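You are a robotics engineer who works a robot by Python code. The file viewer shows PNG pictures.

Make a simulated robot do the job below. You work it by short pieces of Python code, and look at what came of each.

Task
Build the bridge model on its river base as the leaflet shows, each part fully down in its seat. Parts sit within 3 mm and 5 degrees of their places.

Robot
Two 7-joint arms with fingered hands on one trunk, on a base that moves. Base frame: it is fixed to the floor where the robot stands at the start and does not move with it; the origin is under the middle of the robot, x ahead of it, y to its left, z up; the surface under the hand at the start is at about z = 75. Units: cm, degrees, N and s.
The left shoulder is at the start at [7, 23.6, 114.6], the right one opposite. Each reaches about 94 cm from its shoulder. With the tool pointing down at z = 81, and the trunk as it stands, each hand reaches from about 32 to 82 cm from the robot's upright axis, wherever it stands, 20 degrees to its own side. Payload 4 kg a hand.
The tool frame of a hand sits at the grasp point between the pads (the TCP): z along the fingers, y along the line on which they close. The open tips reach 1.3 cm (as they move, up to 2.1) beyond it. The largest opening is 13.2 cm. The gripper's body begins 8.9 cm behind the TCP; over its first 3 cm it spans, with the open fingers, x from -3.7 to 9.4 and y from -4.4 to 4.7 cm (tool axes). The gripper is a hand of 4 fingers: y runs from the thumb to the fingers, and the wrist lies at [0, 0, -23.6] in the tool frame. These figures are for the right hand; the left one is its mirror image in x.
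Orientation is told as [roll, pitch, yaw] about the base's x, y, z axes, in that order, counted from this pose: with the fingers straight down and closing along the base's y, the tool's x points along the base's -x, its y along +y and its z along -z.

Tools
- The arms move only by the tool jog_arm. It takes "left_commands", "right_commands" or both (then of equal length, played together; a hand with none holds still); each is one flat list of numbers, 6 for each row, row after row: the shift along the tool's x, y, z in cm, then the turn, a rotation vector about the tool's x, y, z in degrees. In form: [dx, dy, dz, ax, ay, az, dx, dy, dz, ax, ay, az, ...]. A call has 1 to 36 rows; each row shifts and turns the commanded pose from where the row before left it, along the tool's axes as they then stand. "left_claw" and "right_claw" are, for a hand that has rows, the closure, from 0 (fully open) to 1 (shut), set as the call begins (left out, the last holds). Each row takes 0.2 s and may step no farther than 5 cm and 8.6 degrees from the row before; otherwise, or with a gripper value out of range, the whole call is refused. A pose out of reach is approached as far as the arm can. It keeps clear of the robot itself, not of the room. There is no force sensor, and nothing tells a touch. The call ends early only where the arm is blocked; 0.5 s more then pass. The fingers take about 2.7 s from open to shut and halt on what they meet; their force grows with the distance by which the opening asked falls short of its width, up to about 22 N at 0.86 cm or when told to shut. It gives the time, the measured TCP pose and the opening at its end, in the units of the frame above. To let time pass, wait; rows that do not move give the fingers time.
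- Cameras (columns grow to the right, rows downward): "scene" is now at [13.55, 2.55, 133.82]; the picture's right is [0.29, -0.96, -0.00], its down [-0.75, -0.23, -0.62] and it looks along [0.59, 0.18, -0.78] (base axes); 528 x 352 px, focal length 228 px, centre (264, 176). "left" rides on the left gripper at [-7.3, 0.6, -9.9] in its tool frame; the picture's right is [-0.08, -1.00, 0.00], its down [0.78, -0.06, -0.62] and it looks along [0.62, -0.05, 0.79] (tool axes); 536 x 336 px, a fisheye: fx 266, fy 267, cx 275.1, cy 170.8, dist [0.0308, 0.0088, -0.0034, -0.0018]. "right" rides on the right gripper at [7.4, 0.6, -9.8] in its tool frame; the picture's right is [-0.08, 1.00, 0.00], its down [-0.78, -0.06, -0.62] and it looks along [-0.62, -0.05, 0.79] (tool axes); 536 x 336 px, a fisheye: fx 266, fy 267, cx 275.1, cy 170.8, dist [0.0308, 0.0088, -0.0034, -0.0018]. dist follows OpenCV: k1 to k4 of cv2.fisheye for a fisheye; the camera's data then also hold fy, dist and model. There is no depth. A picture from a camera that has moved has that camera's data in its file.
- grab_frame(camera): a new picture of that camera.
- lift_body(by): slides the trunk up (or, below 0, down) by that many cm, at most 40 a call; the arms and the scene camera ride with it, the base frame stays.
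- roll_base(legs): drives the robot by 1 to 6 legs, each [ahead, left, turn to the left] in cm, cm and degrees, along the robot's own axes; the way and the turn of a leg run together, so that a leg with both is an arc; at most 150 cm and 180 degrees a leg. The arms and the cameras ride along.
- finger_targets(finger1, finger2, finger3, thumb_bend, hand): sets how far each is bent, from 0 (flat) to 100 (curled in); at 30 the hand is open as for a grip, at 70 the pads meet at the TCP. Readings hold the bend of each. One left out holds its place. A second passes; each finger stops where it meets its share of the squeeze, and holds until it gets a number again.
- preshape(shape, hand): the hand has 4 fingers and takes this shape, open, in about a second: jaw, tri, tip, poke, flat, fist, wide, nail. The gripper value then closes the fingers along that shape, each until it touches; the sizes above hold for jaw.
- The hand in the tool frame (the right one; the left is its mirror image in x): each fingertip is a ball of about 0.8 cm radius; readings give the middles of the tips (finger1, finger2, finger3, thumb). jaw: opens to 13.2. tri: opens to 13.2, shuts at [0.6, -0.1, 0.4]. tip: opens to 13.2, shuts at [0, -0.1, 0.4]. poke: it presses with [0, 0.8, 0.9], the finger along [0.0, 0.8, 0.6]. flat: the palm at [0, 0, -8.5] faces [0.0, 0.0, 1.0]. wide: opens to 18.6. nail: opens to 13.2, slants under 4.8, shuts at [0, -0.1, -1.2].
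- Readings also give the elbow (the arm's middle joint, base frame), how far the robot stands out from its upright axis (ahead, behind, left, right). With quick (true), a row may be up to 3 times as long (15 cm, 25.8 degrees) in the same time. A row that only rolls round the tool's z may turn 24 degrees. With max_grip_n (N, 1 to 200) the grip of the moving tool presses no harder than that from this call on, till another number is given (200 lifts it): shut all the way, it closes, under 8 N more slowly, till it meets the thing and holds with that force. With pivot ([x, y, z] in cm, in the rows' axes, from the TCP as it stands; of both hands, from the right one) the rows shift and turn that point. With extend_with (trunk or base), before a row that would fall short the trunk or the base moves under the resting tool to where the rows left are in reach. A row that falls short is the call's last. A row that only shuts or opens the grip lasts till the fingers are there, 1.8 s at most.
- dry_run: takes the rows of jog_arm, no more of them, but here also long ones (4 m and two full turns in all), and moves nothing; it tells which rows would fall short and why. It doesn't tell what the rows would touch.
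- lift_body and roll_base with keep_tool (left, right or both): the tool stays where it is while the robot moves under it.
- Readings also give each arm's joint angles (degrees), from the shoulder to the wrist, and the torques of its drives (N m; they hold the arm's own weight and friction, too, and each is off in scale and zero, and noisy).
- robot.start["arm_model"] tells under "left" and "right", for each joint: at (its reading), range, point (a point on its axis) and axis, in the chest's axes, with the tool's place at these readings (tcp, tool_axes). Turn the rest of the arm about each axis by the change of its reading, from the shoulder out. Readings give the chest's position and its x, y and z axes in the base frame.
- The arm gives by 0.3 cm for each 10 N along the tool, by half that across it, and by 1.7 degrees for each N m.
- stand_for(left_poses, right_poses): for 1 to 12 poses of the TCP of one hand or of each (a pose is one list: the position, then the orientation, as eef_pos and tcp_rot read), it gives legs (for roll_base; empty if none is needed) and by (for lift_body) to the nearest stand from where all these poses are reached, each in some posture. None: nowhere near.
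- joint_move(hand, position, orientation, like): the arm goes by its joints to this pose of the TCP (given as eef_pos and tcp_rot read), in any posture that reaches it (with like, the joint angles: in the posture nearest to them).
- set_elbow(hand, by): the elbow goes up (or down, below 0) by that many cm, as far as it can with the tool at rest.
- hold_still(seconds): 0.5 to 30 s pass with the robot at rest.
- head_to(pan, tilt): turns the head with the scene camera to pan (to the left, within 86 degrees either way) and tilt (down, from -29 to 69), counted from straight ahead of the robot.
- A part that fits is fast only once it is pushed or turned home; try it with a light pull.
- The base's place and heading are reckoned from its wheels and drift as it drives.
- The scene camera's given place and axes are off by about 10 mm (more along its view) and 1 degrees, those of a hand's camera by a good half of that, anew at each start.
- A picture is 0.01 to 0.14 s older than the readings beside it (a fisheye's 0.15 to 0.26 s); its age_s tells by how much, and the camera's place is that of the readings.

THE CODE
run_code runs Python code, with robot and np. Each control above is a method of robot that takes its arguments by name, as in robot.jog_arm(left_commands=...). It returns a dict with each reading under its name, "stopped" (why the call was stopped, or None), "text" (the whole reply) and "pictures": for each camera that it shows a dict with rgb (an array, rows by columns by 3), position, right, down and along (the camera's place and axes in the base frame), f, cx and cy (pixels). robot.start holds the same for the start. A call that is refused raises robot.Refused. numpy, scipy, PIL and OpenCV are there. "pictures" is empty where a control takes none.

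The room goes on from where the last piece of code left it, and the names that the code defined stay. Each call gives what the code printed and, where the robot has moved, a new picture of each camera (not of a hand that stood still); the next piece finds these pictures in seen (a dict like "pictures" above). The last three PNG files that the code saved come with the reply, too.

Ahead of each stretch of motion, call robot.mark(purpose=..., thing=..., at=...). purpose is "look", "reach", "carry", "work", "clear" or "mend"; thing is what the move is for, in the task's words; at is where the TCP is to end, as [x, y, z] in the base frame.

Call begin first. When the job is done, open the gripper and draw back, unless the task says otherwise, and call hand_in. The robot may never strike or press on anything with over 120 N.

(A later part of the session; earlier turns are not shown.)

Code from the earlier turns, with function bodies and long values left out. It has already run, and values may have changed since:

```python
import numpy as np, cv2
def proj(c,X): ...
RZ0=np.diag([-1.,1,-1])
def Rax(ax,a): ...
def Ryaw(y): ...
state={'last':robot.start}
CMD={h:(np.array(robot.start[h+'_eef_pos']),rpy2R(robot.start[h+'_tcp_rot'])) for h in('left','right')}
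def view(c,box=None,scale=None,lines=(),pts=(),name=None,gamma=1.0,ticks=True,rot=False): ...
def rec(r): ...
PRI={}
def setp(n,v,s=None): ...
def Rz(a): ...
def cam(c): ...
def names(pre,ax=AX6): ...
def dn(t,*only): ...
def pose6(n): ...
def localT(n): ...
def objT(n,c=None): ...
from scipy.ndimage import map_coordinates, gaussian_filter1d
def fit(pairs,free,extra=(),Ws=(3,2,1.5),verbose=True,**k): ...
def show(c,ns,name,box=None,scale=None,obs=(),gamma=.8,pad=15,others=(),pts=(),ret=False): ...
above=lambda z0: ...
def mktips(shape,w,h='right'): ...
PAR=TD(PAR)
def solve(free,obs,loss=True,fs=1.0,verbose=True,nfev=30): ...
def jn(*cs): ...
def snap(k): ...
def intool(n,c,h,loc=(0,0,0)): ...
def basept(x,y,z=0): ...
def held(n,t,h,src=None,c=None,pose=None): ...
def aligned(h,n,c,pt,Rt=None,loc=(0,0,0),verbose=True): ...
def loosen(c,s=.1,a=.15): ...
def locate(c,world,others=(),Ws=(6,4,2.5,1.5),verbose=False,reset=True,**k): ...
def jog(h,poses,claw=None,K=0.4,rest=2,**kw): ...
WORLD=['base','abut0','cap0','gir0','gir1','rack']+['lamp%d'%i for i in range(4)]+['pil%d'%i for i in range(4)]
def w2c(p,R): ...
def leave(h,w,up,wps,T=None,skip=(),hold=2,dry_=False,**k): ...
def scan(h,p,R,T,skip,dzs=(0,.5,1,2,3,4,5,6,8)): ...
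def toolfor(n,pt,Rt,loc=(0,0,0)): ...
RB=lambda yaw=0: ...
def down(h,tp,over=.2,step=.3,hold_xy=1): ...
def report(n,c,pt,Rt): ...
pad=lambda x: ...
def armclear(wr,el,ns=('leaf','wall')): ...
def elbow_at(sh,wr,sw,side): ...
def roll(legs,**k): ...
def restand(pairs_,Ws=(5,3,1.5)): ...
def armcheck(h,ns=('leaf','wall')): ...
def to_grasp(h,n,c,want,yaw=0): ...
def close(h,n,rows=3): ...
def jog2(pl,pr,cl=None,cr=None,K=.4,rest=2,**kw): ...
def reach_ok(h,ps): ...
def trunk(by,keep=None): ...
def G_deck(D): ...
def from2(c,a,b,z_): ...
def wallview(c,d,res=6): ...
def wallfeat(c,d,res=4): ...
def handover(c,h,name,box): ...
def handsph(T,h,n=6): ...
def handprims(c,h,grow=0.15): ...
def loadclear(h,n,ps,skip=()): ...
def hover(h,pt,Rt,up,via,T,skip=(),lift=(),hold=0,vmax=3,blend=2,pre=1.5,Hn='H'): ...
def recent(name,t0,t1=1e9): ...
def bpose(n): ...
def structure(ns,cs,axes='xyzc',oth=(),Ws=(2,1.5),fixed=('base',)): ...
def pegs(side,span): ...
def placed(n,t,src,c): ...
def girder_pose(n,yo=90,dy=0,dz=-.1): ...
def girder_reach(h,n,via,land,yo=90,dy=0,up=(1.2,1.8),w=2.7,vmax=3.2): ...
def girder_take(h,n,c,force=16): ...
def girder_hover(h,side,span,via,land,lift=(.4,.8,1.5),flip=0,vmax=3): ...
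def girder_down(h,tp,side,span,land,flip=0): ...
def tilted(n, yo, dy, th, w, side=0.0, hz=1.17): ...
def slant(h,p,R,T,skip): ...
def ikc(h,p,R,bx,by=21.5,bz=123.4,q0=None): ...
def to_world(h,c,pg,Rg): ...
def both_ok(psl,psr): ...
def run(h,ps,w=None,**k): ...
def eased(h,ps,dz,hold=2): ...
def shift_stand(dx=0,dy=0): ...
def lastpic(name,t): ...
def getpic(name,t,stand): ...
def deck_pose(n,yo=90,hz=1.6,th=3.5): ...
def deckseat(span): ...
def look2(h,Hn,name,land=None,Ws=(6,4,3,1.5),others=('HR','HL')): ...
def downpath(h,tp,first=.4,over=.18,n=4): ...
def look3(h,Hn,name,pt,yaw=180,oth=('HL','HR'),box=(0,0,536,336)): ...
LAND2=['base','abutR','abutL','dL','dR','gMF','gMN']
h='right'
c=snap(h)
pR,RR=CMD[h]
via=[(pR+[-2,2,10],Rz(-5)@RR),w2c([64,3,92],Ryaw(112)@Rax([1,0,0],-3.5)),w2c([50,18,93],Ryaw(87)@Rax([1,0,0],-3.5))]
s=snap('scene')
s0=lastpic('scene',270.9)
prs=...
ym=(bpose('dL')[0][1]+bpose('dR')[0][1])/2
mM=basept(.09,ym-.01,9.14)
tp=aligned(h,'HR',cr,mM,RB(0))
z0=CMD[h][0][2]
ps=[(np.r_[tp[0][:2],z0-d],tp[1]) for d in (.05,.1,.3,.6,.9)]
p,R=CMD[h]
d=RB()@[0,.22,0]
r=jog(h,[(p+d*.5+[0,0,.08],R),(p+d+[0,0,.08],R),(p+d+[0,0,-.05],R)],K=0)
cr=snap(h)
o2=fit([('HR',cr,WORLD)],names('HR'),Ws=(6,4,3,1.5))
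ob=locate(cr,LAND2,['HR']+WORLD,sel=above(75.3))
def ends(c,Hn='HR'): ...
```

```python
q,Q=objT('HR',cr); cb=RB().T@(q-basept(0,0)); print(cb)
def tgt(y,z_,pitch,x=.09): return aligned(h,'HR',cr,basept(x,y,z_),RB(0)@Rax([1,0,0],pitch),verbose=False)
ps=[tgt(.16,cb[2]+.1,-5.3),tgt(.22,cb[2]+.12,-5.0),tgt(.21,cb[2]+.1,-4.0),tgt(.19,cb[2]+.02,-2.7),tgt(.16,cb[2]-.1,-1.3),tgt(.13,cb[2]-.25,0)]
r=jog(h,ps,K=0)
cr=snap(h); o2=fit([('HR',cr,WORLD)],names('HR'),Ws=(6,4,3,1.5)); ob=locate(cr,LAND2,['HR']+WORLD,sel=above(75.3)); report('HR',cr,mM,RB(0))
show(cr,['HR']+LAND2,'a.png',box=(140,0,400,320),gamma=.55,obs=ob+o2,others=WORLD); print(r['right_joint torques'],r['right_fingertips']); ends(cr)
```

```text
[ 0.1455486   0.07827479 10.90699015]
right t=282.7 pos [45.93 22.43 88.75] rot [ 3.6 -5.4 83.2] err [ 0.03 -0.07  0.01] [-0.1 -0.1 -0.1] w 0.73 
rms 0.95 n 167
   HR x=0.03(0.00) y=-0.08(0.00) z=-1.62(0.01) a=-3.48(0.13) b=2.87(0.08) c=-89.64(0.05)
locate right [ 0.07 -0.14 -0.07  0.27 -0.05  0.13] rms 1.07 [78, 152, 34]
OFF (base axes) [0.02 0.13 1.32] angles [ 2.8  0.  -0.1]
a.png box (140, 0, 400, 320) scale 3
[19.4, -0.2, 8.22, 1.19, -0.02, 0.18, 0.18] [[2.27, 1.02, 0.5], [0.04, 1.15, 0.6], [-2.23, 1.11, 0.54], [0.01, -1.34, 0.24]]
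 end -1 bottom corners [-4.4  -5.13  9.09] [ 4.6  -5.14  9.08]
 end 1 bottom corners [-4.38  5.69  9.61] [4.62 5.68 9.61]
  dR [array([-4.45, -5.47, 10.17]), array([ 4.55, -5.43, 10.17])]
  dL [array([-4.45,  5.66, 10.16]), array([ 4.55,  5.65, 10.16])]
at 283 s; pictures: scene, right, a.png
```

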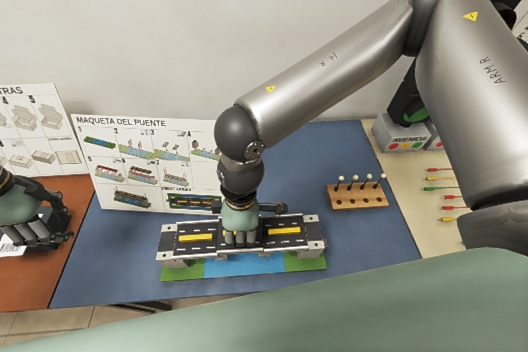

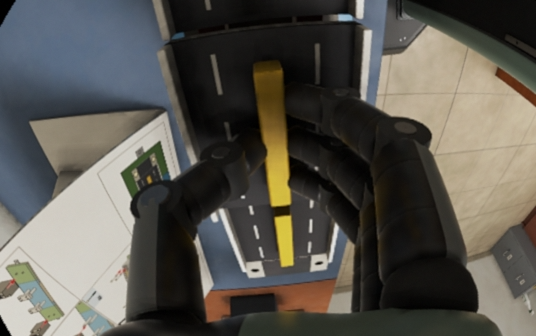

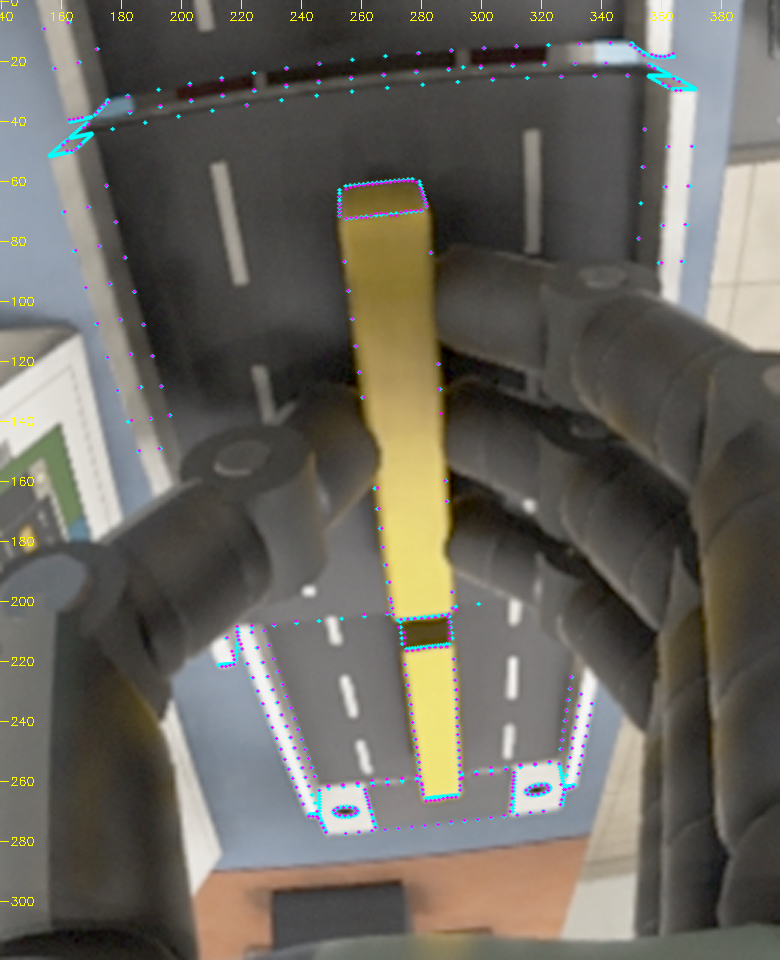

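```python
robot.mark(purpose='work',thing='deck',at=list(np.round(tp[0],1)))
q,Q=objT('HR',cr); cb=RB().T@(q-basept(0,0)); print(cb)
ps=[tgt(.13,cb[2]-.1,1.5),tgt(.07,cb[2]-.3,0.2),tgt(.06,cb[2]-.45,0),tgt(.06,cb[2]-.55,0)]+[tgt(.06,z_,0) for z_ in (9.65,9.4,9.18,8.98)]
r=jog(h,ps,K=0)
cr=snap(h); o2=fit([('HR',cr,WORLD)],names('HR'),Ws=(6,4,3,1.5)); ob=locate(cr,LAND2,['HR']+WORLD,sel=above(75.3)); report('HR',cr,mM,RB(0))
show(cr,['HR']+LAND2,'a.png',box=(140,0,400,320),gamma=.55,obs=ob+o2,others=WORLD); print(r['right_joint torques'],r['right_fingertips']); ends(cr)
s=snap('scene'); view(s,(150,195,335,285),name='b.png',gamma=.8)
```

```text
[ 0.11075052  0.22292983 10.45500863]
right t=284.9 pos [45.94 22.52 87.52] rot [ 3.6 -2.7 83.3] err [0.07 0.1  0.25] [-0.1 -0.1 -0.1] w 0.73 
rms 1.07 n 171
   HR x=0.06(0.00) y=-0.09(0.00) z=-1.64(0.01) a=-3.47(0.13) b=2.82(0.08) c=-90.03(0.04)
locate right [ 0.08 -0.22 -0.16  0.45  0.01  0.14] rms 1.01 [75, 202, 38]
OFF (base axes) [ 0.01  0.02 -0.05] angles [ 0.3  0.2 -0.4]
a.png box (140, 0, 400, 320) scale 3
[16.77, 0.32, 5.98, 1.01, -0.06, 0.1, 0.19] [[2.27, 1.02, 0.5], [0.04, 1.15, 0.6], [-2.23, 1.11, 0.54], [0.01, -1.34, 0.24]]
 end -1 bottom corners [-4.44 -5.27  7.96] [ 4.56 -5.33  7.94]
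 end 1 bottom corners [-4.37  5.56  8.02] [4.63 5.5  7.99]
  dR [array([-4.45, -5.47, 10.17]), array([ 4.55, -5.43, 10.17])]
  dL [array([-4.45,  5.66, 10.16]), array([ 4.55,  5.65, 10.16])]
b.png box (150, 195, 335, 285) scale 8
at 285 s; pictures: scene, right, a.png, b.png
```

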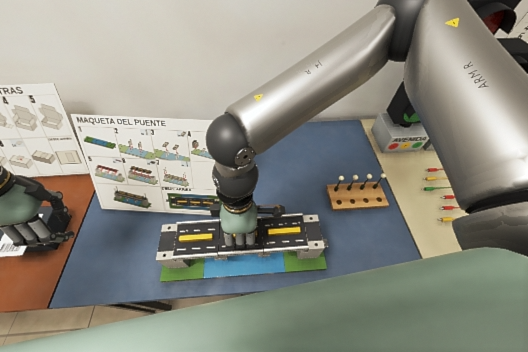

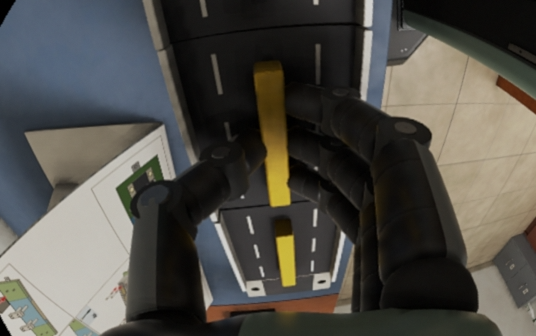

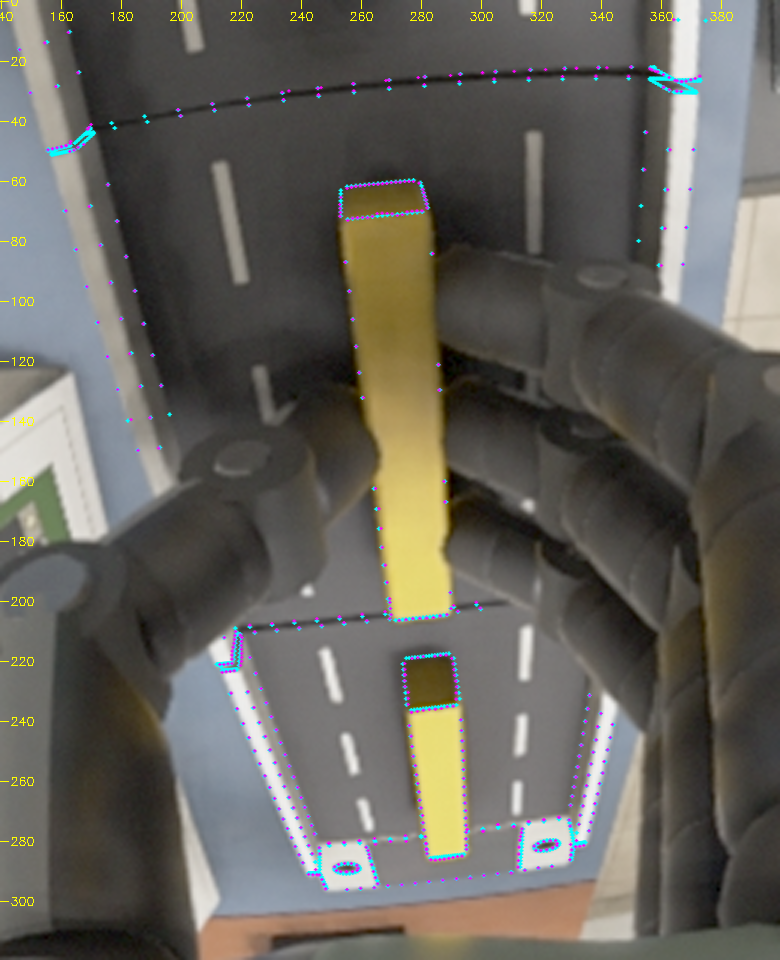

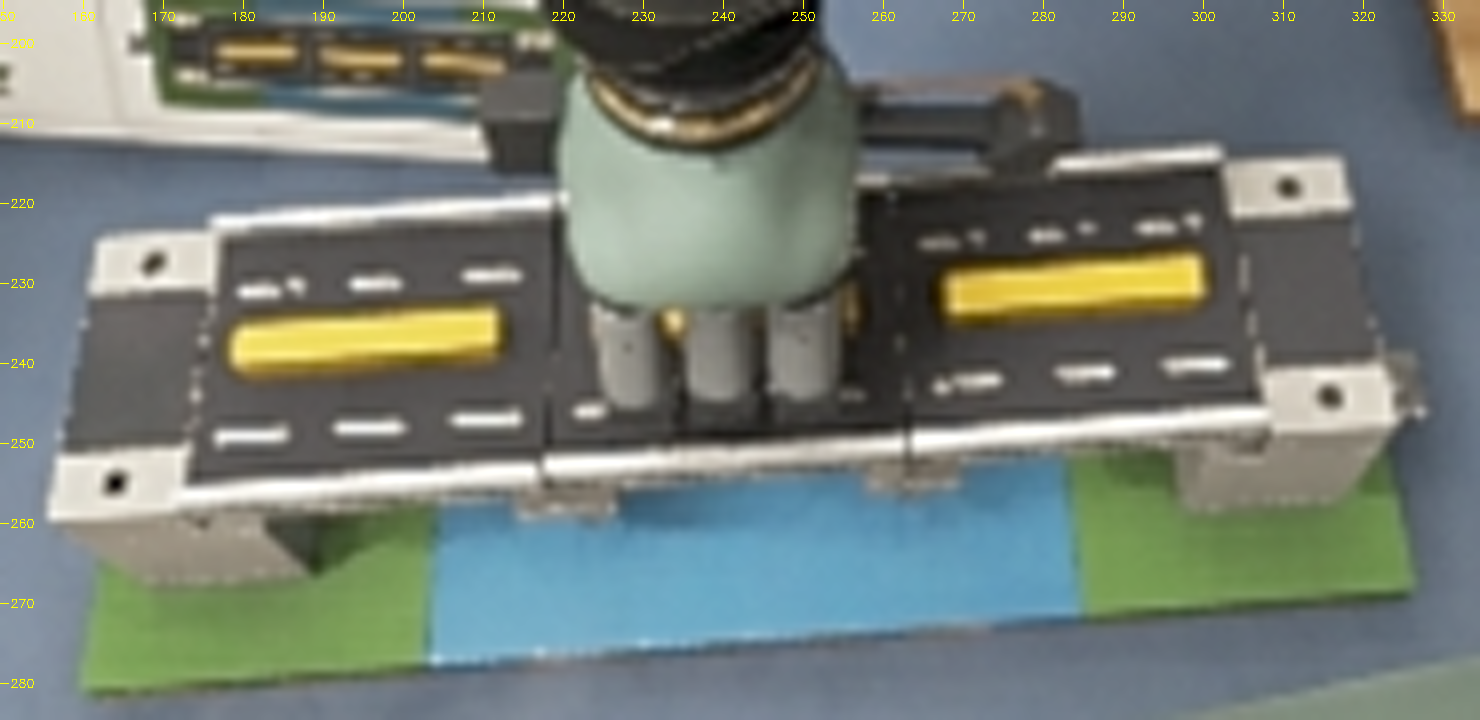

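```python
placed('dM','deck','HR',cr); PAR['dM.z']=PAR['base.z']+9.15; print(bpose('dM')); LAND2=['base','abutR','abutL','dL','dR','dM']
def hole(end,side):
    p,R=objT('abutR' if end<0 else 'abutL'); return p+R@np.array([3.5*side*(1 if end<0 else -1),-.87,0])
HOLES={'LF':hole(1,1),'LN':hole(1,-1),'RF':hole(-1,1),'RN':hole(-1,-1)}; print({k:np.round(v,2) for k,v in HOLES.items()})
qR=np.array(state['last']['right_joint angles'])
poses={k:v+[0,0,4.5] for k,v in HOLES.items()}; poses.update({k+'up':v+[0,0,9.5] for k,v in HOLES.items()}); poses.update({'l0':objT('lamp0')[0]-[0,0,2.6],'l3':objT('lamp3')[0]-[0,0,2.6],'l3up':objT('lamp3')[0]+[0,0,8]})
for st in ((4,27,123.4),(3,26,123.4),(3,29,123.4),(6,28,130)):
    print(st)
    for k,p in poses.items(): print('   ',k,*ikc('right',p,Ryaw(84),*st))
print(robot.stand_for(right_poses=[[*p,0,0,84] for p in poses.values()])['text'])
```

```text
(array([0.1 , 0.11, 9.15]), array([ 0. ,  0. , -0.4]))
{'LF': array([51.45, 40.61, 85.77]), 'LN': array([44.48, 41.3 , 85.77]), 'RF': array([47.38,  3.75, 85.76]), 'RN': array([40.42,  4.49, 85.76])}
(4, 27, 123.4)
    LF err 0.00 margin 9 [ 106.  -14. -115.   77.  -64.   22.    9.] elbow [ 43.  15. 131.]
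    LN err 0.00 margin 9 [ 105.  -14. -110.   90.  -67.   15.   20.] elbow [ 43.  14. 131.]
    RF err 0.00 margin 16 [ 113.   46. -123.  122.  -68.    5.  -11.] elbow [ 35. -20. 132.]
    RN err 0.00 margin 8 [ 112.   49. -121.  136.  -70.    0.   -1.] elbow [ 34. -21. 131.]
    LFup err 0.00 margin 10 [ 111.  -13. -112.   79.  -67.   26.    9.] elbow [ 42.  14. 134.]
    LNup err 0.00 margin 11 [ 111.  -12. -106.   91.  -69.   20.   20.] elbow [ 42.  14. 134.]
    RFup err 0.00 margin 11 [ 117.   47. -119.  124.  -73.   11.  -10.] elbow [ 34. -20. 134.]
    RNup err 0.00 margin 6 [ 118.   51. -116.  138.  -75.    9.    0.] elbow [ 32. -22. 133.]
    l0 err 0.00 margin 5 [ 107.   42. -142.   87.  -50.   15.  -39.] elbow [ 37. -18. 129.]
    l3 err 0.00 margin 0 [ 108.   51. -147.   77.  -50.   20.  -57.] elbow [ 33. -23. 128.]
    l3up err 0.00 margin 0 [ 123.   53. -147.   82.  -63.   23.  -60.] elbow [ 31. -23. 133.]
(3, 26, 123.4)
    LF err 0.00 margin 6 [ 106.  -17. -117.   73.  -63.   24.    8.] elbow [ 41.  15. 131.]
    LN err 0.00 margin 8 [ 105.  -15. -110.   86.  -66.   17.   18.] elbow [ 41.  14. 131.]
    RF err 0.00 margin 17 [ 112.   43. -123.  120.  -67.    5.  -11.] elbow [ 35. -20. 132.]
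    RN err 0.00 margin 10 [ 112.   47. -121.  134.  -69.    1.   -1.] elbow [ 34. -21. 132.]
    LFup err 0.00 margin 7 [ 112.  -16. -114.   74.  -66.   28.    8.] elbow [ 40.  15. 134.]
    LNup err 0.00 margin 9 [ 111.  -14. -107.   87.  -69.   21.   18.] elbow [ 41.  14. 134.]
    RFup err 0.00 margin 11 [ 117.   45. -119.  122.  -73.   11.  -10.] elbow [ 34. -20. 134.]
    RNup err 0.00 margin 8 [ 117.   49. -116.  136.  -74.    9.    1.] elbow [ 32. -22. 134.]
    l0 err 0.00 margin 5 [ 106.   40. -142.   85.  -50.   16.  -38.] elbow [ 37. -18. 129.]
    l3 err 0.00 margin 0 [ 107.   49. -147.   76.  -49.   21.  -55.] elbow [ 33. -23. 128.]
    l3up err 0.00 margin 0 [ 122.   51. -147.   81.  -62.   24.  -58.] elbow [ 31. -24. 133.]
(3, 29, 123.4)
    LF err 0.00 margin 11 [ 106.  -12. -116.   79.  -64.   21.    8.] elbow [ 42.  15. 132.]
    LN err 0.00 margin 13 [ 105.  -10. -110.   92.  -67.   15.   18.] elbow [ 42.  14. 131.]
    RF err 0.00 margin 16 [ 113.   48. -124.  120.  -68.    5.  -15.] elbow [ 33. -19. 132.]
    RN err 0.00 margin 10 [ 113.   53. -122.  134.  -71.    0.   -6.] elbow [ 32. -21. 131.]
    LFup err 0.00 margin 13 [ 111.  -10. -113.   80.  -67.   25.    8.] elbow [ 41.  15. 135.]
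    LNup err 0.00 margin 14 [ 111.   -9. -106.   93.  -69.   19.   19.] elbow [ 42.  14. 135.]
    RFup err 0.00 margin 10 [ 118.   49. -120.  122.  -74.   11.  -15.] elbow [ 32. -19. 134.]
    RNup err 0.00 margin 8 [ 118.   54. -117.  136.  -76.    9.   -5.] elbow [ 30. -21. 133.]
    l0 err 0.00 margin 3 [ 107.   41. -144.   83.  -49.   17.  -42.] elbow [ 36. -16. 129.]
    l3 err 0.00 margin 0 [ 106.   50. -147.   71.  -50.   23.  -60.] elbow [ 33. -20. 127.]
    l3up err 0.00 margin 0 [ 120.   52. -147.   76.  -63.   25.  -64.] elbow [ 30. -21. 133.]
(6, 28, 130)
    LF err 0.00 margin 9 [  99.  -14. -118.   80.  -61.   14.   11.] elbow [ 46.  15. 134.]
    LN err 0.00 margin 9 [  98.  -14. -114.   91.  -64.    8.   21.] elbow [ 45.  16. 134.]
    RF err 0.00 margin 18 [ 106.   46. -129.  122.  -61.   -4.  -13.] elbow [ 38. -19. 135.]
    RN err 0.00 margin 9 [ 105.   49. -128.  135.  -64.  -11.   -4.] elbow [ 37. -20. 134.]
    LFup err 0.00 margin 11 [ 104.  -12. -114.   83.  -64.   17.   12.] elbow [ 45.  15. 137.]
    LNup err 0.00 margin 11 [ 103.  -12. -110.   94.  -67.   12.   23.] elbow [ 45.  15. 137.]
    RFup err 0.00 margin 17 [ 111.   49. -124.  126.  -67.    1.  -11.] elbow [ 36. -20. 137.]
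    RNup err 0.00 margin 5 [ 110.   52. -123.  139.  -70.   -4.   -1.] elbow [ 35. -21. 137.]
    l0 err 0.00 margin 2 [ 100.   42. -145.   85.  -42.   11.  -39.] elbow [ 40. -17. 132.]
    l3 err 0.00 margin 0 [  99.   51. -147.   74.  -42.   18.  -56.] elbow [ 36. -22. 131.]
    l3up err 0.00 margin 0 [ 116.   56. -147.   83.  -57.   18.  -60.] elbow [ 32. -24. 137.]
legs: [[-7.5, 7.5, 0.0]]
by: 0.0
at 285 s; pictures: scene
```

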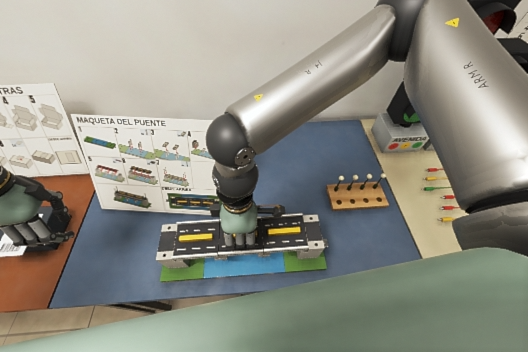

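```python
robot.mark(purpose='clear',thing='deck',at=[48,18,94.5])
ps=eased(h,leave(h,2.4,[1.4,1.8],[w2c([48,18,94.5],Ryaw(84))],mktips('jaw',2.4),vmax=2.5,blend=2,dry_=True),.25); assert reach_ok(h,ps)
r=run(h,ps,2.4,rest=1)
robot.mark(purpose='reach',thing='lamp',at=list(np.round(objT('lamp0')[0]-[0,0,2.6],1)))
r=robot.preshape(shape='tip',hand='right'); rec(r)
r=roll([[-8.5,5.7,0]])
s=snap('scene'); cr=snap('right')
ob=restand([(n,s,WORLD,dict(sel=above(75.3))) for n in LAND2+['rack','lamp0','lamp1','lamp2','lamp3']]+[(n,cr,WORLD,dict(sel=above(75.3))) for n in LAND2])
show(s,LAND2+['rack','lamp0','lamp1','lamp2','lamp3'],'a.png',obs=ob,others=WORLD); show(cr,LAND2,'b.png',box=(0,0,536,336),scale=3,obs=ob,others=WORLD,gamma=.6)
```

```text
9 rows; clearance [('dM', (2.12, 3)), ('gMF', (3.86, 3)), ('gMN', (4.12, 3)), ('dR', (4.14, 3)), ('dL', (4.41, 3))]
right t=287.2 pos [48.22 17.93 94.5 ] rot [-0.1 -0.2 83.8] err [ 0.23 -0.03  0.  ] [ 0.2 -0.1 -0.3] w 2.27 
None [4.55, 27.23, 0.3] [4.92, 27.35, 123.4]
left [43.43 66.6  94.96] [ 3.5  0.1 90. ]
right [39.71 23.68 94.56] [-0.1 -0.1 83.8]
rms 1.02 n 1138
   st8 x=-0.10(0.05) y=0.01(0.06) c=0.08(0.07)
a.png box (166, 135, 406, 259) scale 5
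b.png box (0, 0, 536, 336) scale 3
at 290 s; pictures: scene, right, left, a.png, b.png
```

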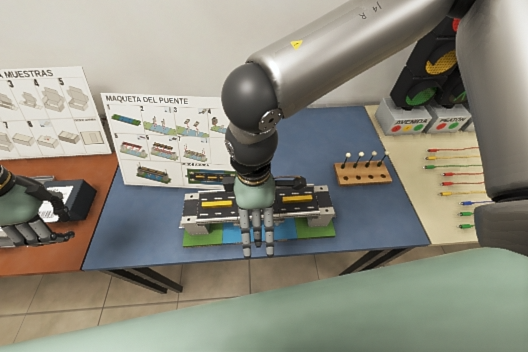

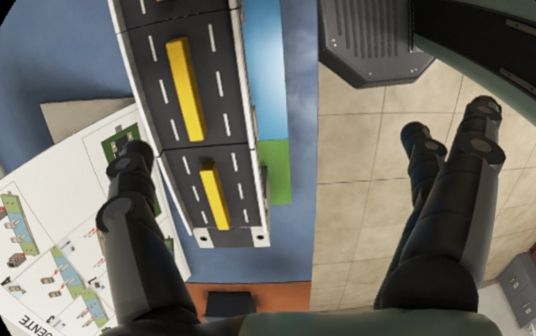

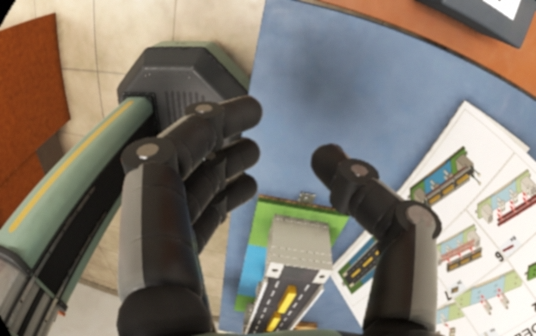

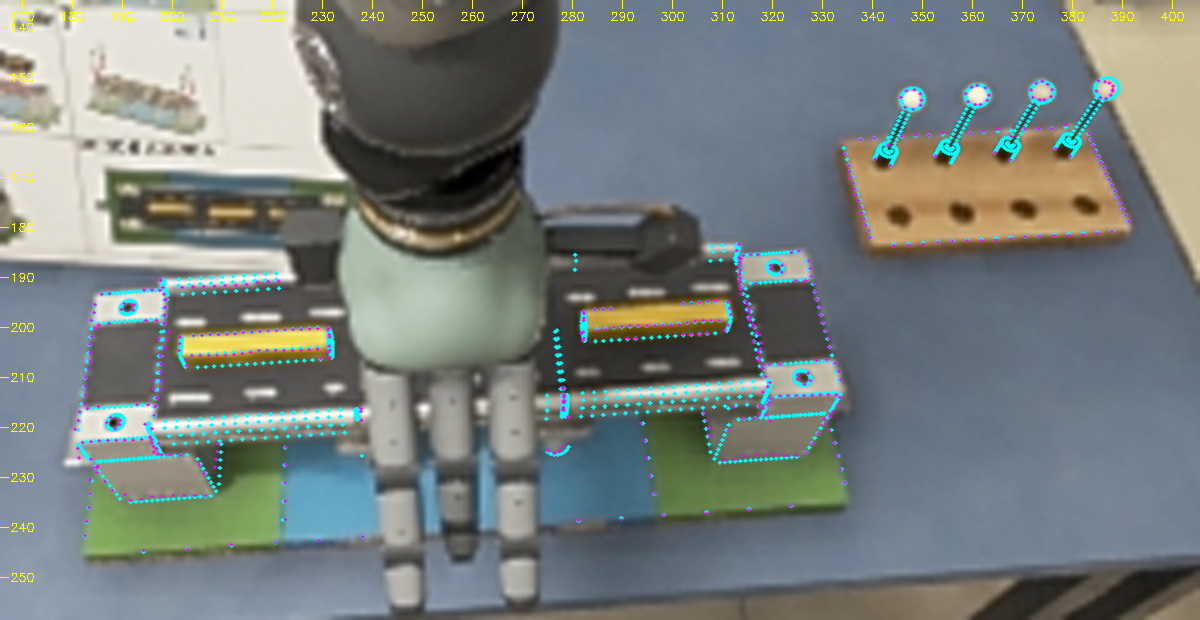

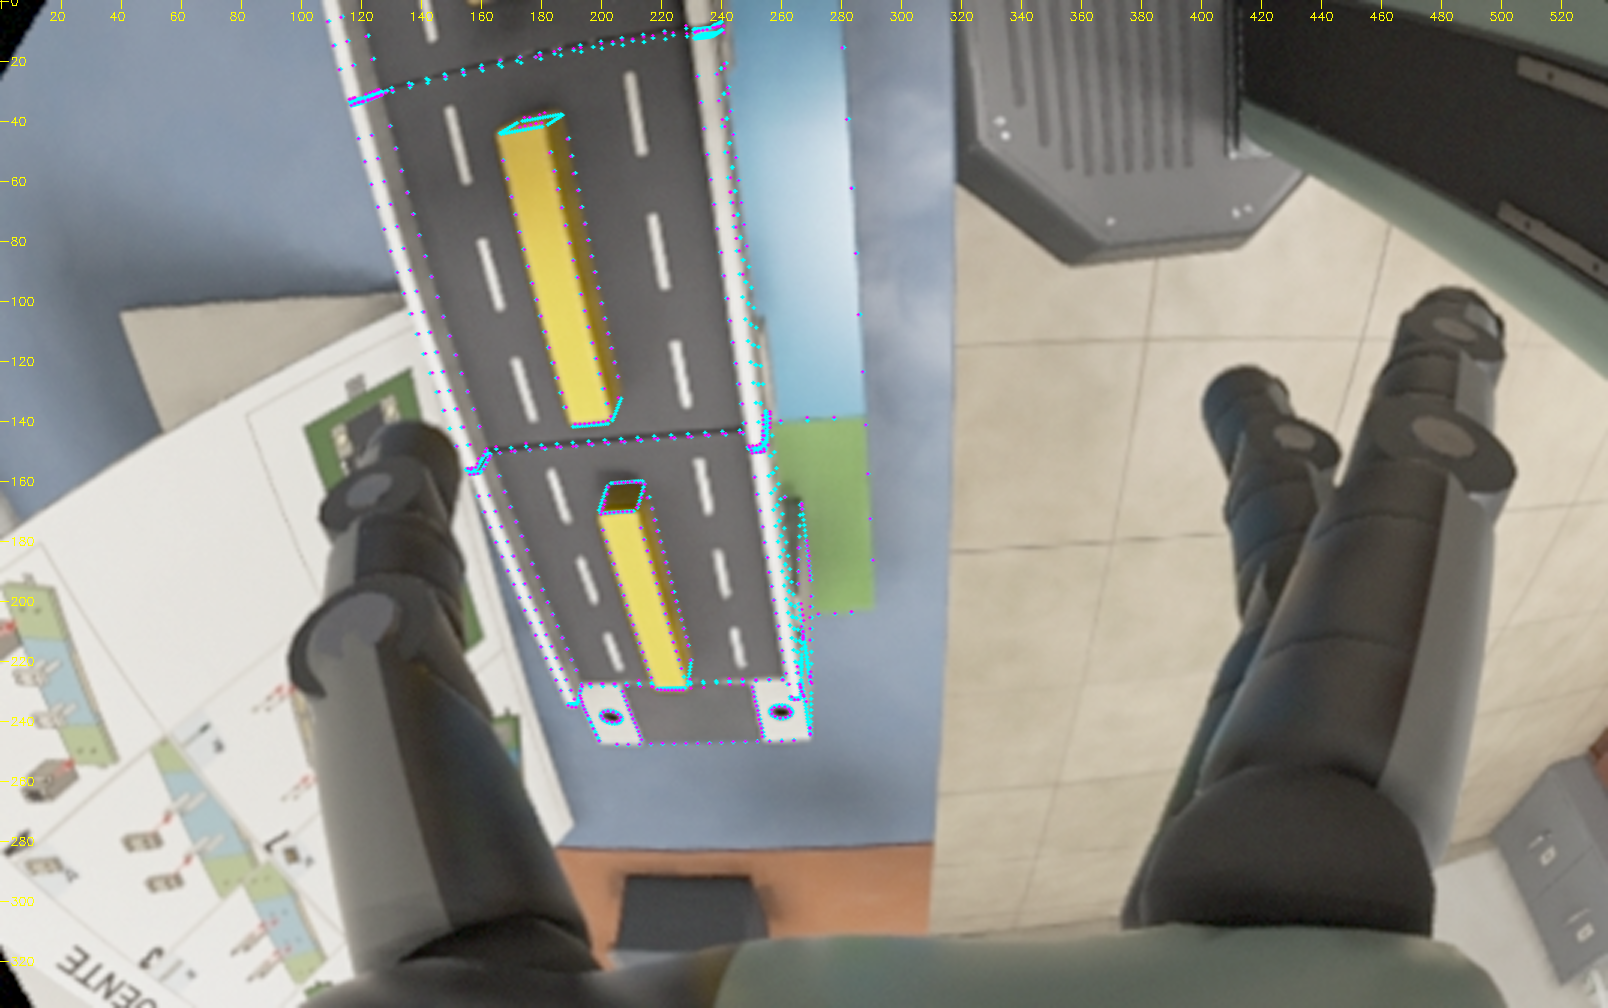

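```python
RT=Ryaw(84); WT=2.9; TT=mktips('tip',WT)
def lamp_pose(n,Rt=RT,d=3.0):
    q,Q=objT(n); return q+Q@[0,0,-d]-Rt@np.array([0,-.1,.42]),Rt
def lamp_reach(n,via,up=(),hold=1,ease=0,Rt=RT,vmax=3.4):
    pg,Rg=lamp_pose(n,Rt); robot.mark(purpose='reach',thing='lamp',at=list(np.round(pg,1)))
    wps=list(via)+[w2c(pg+[0,0,8],Rg),w2c(pg+[0,0,1.2],Rg)]
    ps=leave(h,WT,list(up),wps,TT,hold=hold,vmax=vmax,blend=2,dry_=True)
    if not len(up): ps=ps[hold:]
    if ease: ps=eased(h,ps,ease,hold)
    assert reach_ok(h,ps+[w2c(pg,Rg)])
    r=run(h,ps,WT)
    c=snap(h); L=[x for x in WORLD if x in('lamp0','lamp1','lamp2','lamp3')]
    ob=locate(c,['rack']+L,WORLD,sel=above(76.72)); print(intool(n,c,h),r['right_fingertips'])
    show(c,['rack']+L,'a.png',obs=ob,gamma=.6,others=WORLD,box=(130,0,420,290)); return c
print(scan(h,*lamp_pose('lamp0'),TT,[]))
c=lamp_reach('lamp0',[w2c([55,-3,93],RT)])
```

```text
[('lamp0', 0.7), ('rack', 3.29), ('lamp1', 3.38), ('lamp2', 5.51)]
17 rows; clearance [('lamp0', (0.84, 15)), ('lamp1', (3.43, 15)), ('rack', (4.49, 16)), ('dR', (5.2, 6)), ('dM', (5.79, 2))]
right t=294.1 pos [ 59.4  -10.09  82.59] rot [-0.1 -0.2 83.8] err [0.14 0.06 0.1 ] [ 0.2 -0.1 -0.1] w 2.91 
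locate right [ 0.01 -0.27  0.05 -0.18 -0.06 -0.  ] rms 1.51 [60, 50]
(array([0.24, 0.05, 1.32]), array([ -0. ,  -0. , -83.9])) [[2.29, 10.22, -1.27], [-0.01, 2.23, 0.55], [-2.23, 10.36, -1.15], [0.06, -2.37, 0.39]]
a.png box (130, 0, 420, 290) scale 3
at 294 s; pictures: scene, right, a.png
```

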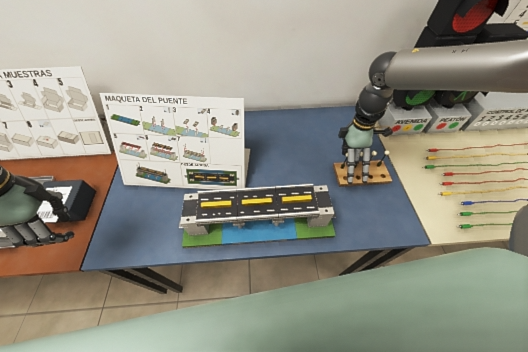

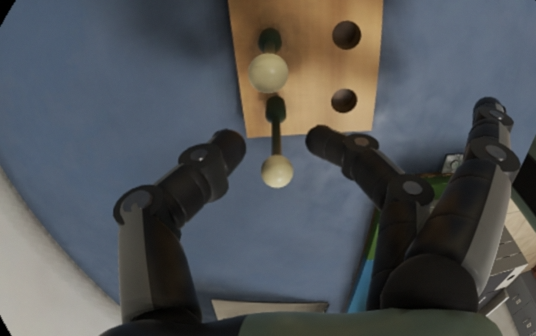

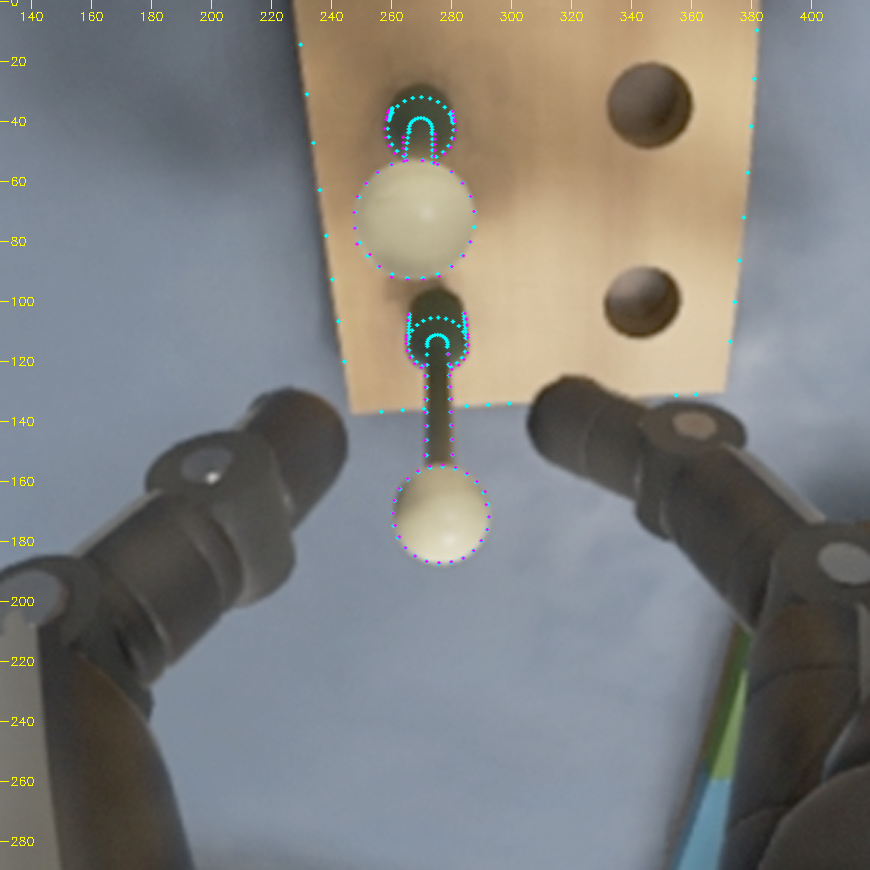

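```python
pp=[lastpic('right',189.7),lastpic('right',191.4),c]
for x in pp: loosen(x,.15,.2)
LS=['lamp0','lamp1','lamp2','lamp3']
for n in LS:
    for a in 'ab': PRI[n+'.'+a]=(0,.5)
prs=[(n,x,['rack']+LS,dict(sel=above(76.75))) for x in pp for n in LS]+[('rack',x,LS,dict(sel=above(76.6))) for x in pp]+[('gir1',x,[],dict(sel=above(75.2))) for x in pp[:2]]
ob=fit(prs,[k for n in LS[:3] for k in names(n,'xyzab')]+dn('lamp','R','r','a','r2')+jn(*pp),Ws=(2.5,2,1.5))
print(intool('lamp0',c,h),intool('lamp0',c,h,(0,0,-3)),pose6(c['jit']).round(2))
def lamp_take(n,c,Rt=RT,force=10):
    pg,Rg=lamp_pose(n,Rt); tp=to_world(h,c,pg,Rg); d=tp[0]-CMD[h][0]; print('move',np.round(d,2))
    r=jog(h,[(tp[0]+[0,0,z_],tp[1]) for z_ in (.8,.3,0)],K=0)
    c=snap(h); L=[x for x in WORLD if x in LS]; ob=locate(c,['rack']+L,WORLD,sel=above(76.65)); it=intool(n,c,h,(0,0,-3)); print('post in tool',it)
    return c,it
c,it=lamp_take('lamp0',c); show(c,['rack']+LS,'a.png',gamma=.6,others=WORLD,box=(130,0,420,290))
```

```text
rms 0.69 n 511
   lamp0 x=59.29(0.03) y=-10.08(0.07) z=83.82(0.08) a=-0.23(0.28) b=-0.14(0.18)
   lamp1 x=58.82(0.03) y=-14.45(0.04) z=83.87(0.08) a=-0.13(0.21) b=-0.05(0.17)
   lamp2 x=58.38(0.06) y=-18.87(0.03) z=83.81(0.04) a=-0.03(0.19) b=0.15(0.37)
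   D_lamp R=0.71(0.01) r=0.23(0.00) a=5.51(0.06) r2=0.63(0.01)
(array([0.19, 0.05, 1.37]), array([ -0.2,  -0. , -83.9])) (array([ 0.17,  0.05, -1.63]), array([ -0.2,  -0. , -83.9])) [ 0.01 -0.25 -0.06 -0.08 -0.02 -0.02]
move [-0.12  0.19 -1.21]
right t=295.3 pos [59.22 -9.99 81.13] rot [-0.1 -0.2 83.8] err [ 0.03 -0.05 -0.19] [ 0.1 -0.2 -0.2] w 2.91 
locate right [ 0.09 -0.05  0.15 -0.02  0.06 -0.05] rms 0.70 [22, 63, 50]
post in tool (array([-0.18, -0.12, -0.52]), array([ -0.3,  -0.1, -83.9]))
a.png box (130, 0, 420, 290) scale 3
at 295 s; pictures: scene, right, a.png
```

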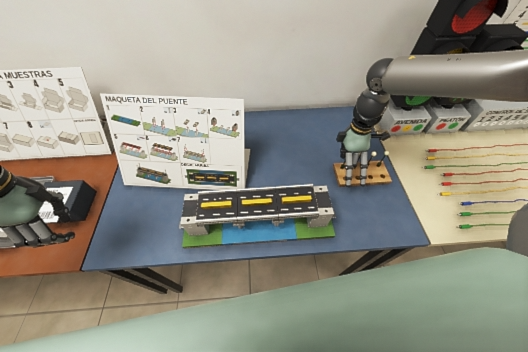

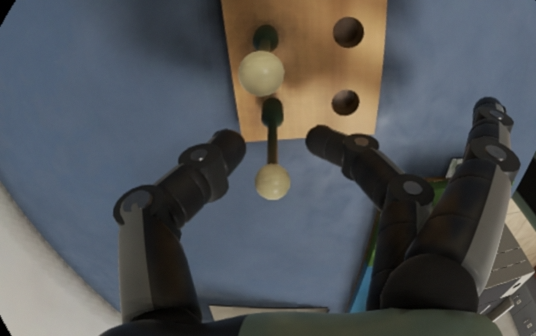

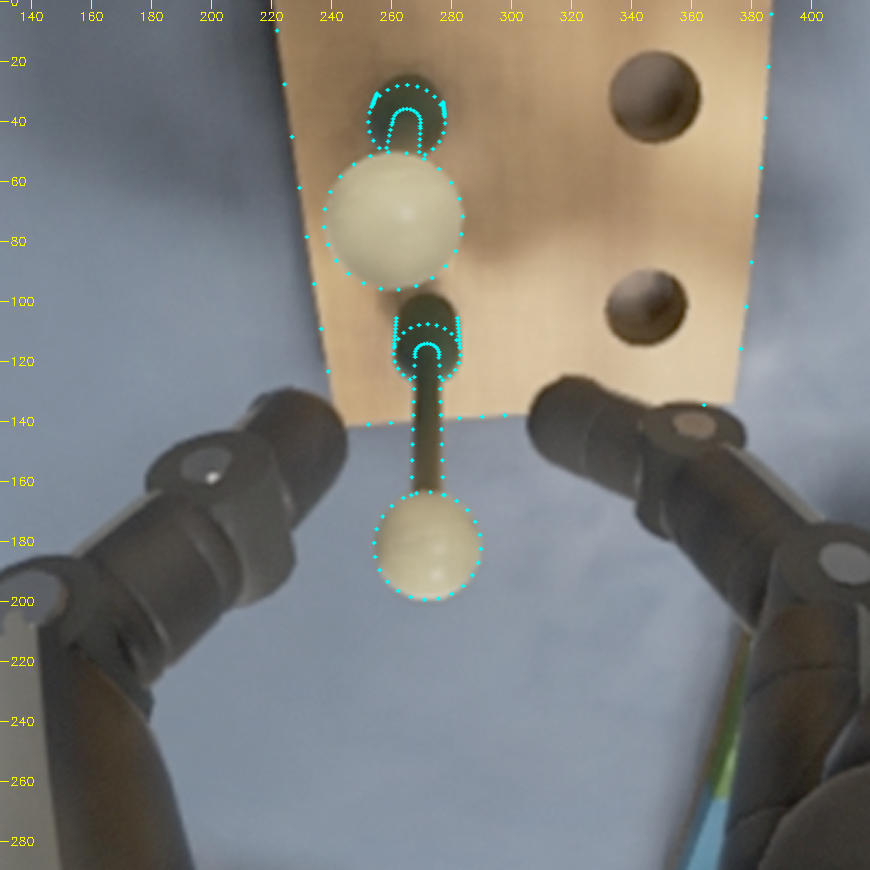

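```python
def lamp_close(n,c,it,force=10,g=.75):
    p,R=CMD[h]; Rl=R@RZ0; d=Rl@np.array([it[0][0]*g,0,0])
    held('HR','lamp',h,n,c); PAR['HR.x']-=it[0][0]*g; PAR['HR.c']=0; PAR['HR.a']=0; PAR['HR.b']=0
    r=jog(h,[(p+d,R)]*5,1.0,K=0,rest=0,max_grip_n=force); print(r['right_fingertips'])
    c=snap(h); L=[x for x in WORLD if x in LS and x!=n]; ob=locate(c,['rack']+L,[w_ for w_ in WORLD if w_!=n]+['HR'],sel=above(76.65))
    zt=intool(n,c,h)[0][2]; setp('HR.z',zt,.04)
    for a in 'ab': PRI['HR.'+a]=(0,3)
    o=fit([('HR',c,['rack']+L)],names('HR','xyzab'),Ws=(6,4,2.5,1.5)); print('z from rack',zt,'post',intool('HR',c,h,(0,0,-3))[0],'foot',intool('HR',c,h,(0,0,-7.1))[0])
    show(c,['HR'],'a.png',gamma=.5,others=['rack']+L,obs=o,box=(200,60,350,220)); return c
c=lamp_close('lamp0',c,it)
```

```text
right t=296.7 pos [ 59.14 -10.01  81.34] rot [-0.1 -0.2 83.8] err [-0.04  0.06  0.02] [ 0.1 -0.2 -0.2] w 0.04 
[[2.29, 10.22, -1.27], [0.01, 0.93, 0.68], [-2.29, 10.26, -1.19], [0.02, -0.98, 0.44]]
locate right [ 0.1  -0.15 -0.01 -0.01 -0.02 -0.02] rms 0.72 [19, 47]
rms 1.24 n 38
   HR x=-0.21(0.03) y=-0.11(0.01) z=2.53(0.03) a=0.67(0.11) b=-1.36(0.26)
z from rack 2.54 post [-0.13 -0.08 -0.47] foot [-0.04 -0.03 -4.57]
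a.png box (200, 60, 350, 220) scale 6
at 297 s; pictures: scene, right, a.png
```

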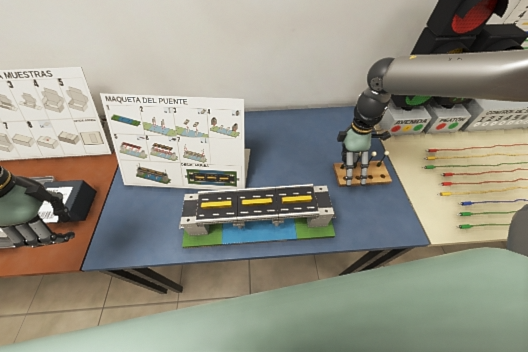

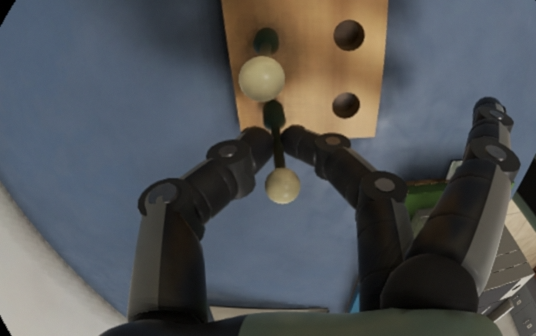

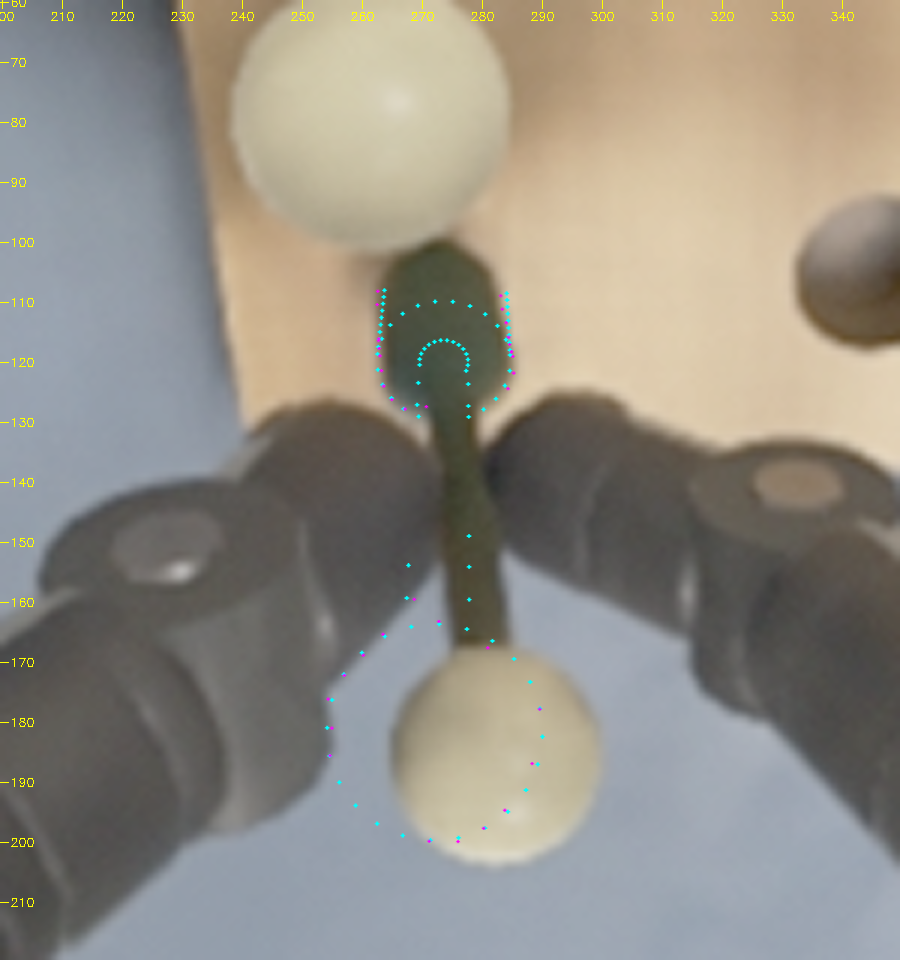

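```python
def globe(c,uv0,rad=45):
    im=c['rgb'].astype(float); u0,v0=int(uv0[0]),int(uv0[1]); g=cv2.GaussianBlur(im.mean(2).astype(np.float32),(0,0),.8)
    best=None; th=np.linspace(0,2*np.pi,48,endpoint=False); cs_,sn=np.cos(th),np.sin(th)
    U,V=np.meshgrid(np.arange(u0-rad,u0+rad+1),np.arange(v0-15,v0+16)); imf=cv2.GaussianBlur(im.astype(np.float32),(0,0),.8)
    for rr in (17,18,19):
        A=np.stack([map_coordinates(imf[...,k],[V[...,None]+(rr-1.5)*sn,U[...,None]+(rr-1.5)*cs_],order=1) for k in range(3)],-1)
        B=np.stack([map_coordinates(imf[...,k],[V[...,None]+(rr+1.5)*sn,U[...,None]+(rr+1.5)*cs_],order=1) for k in range(3)],-1)
        sc=np.sqrt(np.linalg.norm(A-B,axis=-1)).mean(-1); i=np.unravel_index(sc.argmax(),sc.shape)
        if best is None or sc[i]>best[0]: best=(sc[i],U[i],V[i],rr)
    return np.array(best[1:3],float),best[3]
def lamp_infit(c,oth=(),Ws=(4,2.5,1.5),dims_=(),px=.12,zs=.04,verbose=True):
    z0=PAR['HR.z']; uv,rr=globe(c,proj(cam(c),objT('HR',c)[0])[0])
    for a in 'xyab': PRI.pop('HR.'+a,None)
    PRI['HR.z']=(z0,zs)
    def pinch():
        p,R=localT('HR'); x=p+R[:,2]*(-.52-p[2])/R[2,2]; return np.array([x[0]/px,(x[1]+.0)/.08])
    solve(names('HR','xyzab'),[pinch,lambda:(proj(cam(c),objT('HR',c)[0])[0]-uv)/.7],verbose=False)
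    o=fit([('HR',c,list(oth))],names('HR','xyzab')+list(dims_),extra=[pinch],Ws=Ws,verbose=verbose)
    print('globe px',uv,rr,'post',intool('HR',c,h,(0,0,-3))[0],'foot',intool('HR',c,h,(0,0,-7.1))[0]); return o
o=lamp_infit(c,['rack','lamp1']); show(c,['HR'],'b.png',gamma=.5,others=['rack','lamp1'],obs=o,box=(200,60,350,220))
WORLD.remove('lamp0'); H_=HOLES['LF']; robot.mark(purpose='carry',thing='lamp',at=list(np.round(H_+[0,0,4.6],1)))
pR,RR=CMD[h]; Rl=Rz(84)@Rax([1,0,0],4)@RZ0
wps=[(pR+[0,0,9],RR),w2c([57,0,94.5],Rl),w2c([53,33,95.5],Rl),w2c(H_+[-.1,0,9],Rl),w2c(H_+[-.1,0,7.2],Rl)]
ps=leave(h,None,[.4,.6,.8,1.2],wps,mktips('tip',.3),hold=0,vmax=3.4,blend=2,dry_=True); loadclear(h,'HR',ps[4:]); print(reach_ok(h,ps))
```

```text
rms 0.53 n 59
   HR x=-0.00(0.02) y=0.27(0.00) z=2.56(0.03) a=-3.08(0.07) b=0.70(0.21)
globe px [282. 185.] 18 post [-0.04  0.11 -0.43] foot [-0.09 -0.11 -4.53]
b.png box (200, 60, 350, 220) scale 6
24 rows; clearance [('lamp1', (2.97, 3)), ('dL', (5.19, 23)), ('abutL', (5.82, 23)), ('rack', (6.31, 3)), ('gLF', (7.33, 23))]
load clearance [('abutL', (1.57, 19)), ('dL', (1.97, 19)), ('lamp1', (3.13, 1)), ('gLF', (3.21, 19))]
True
at 297 s; pictures: scene, b.png
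```

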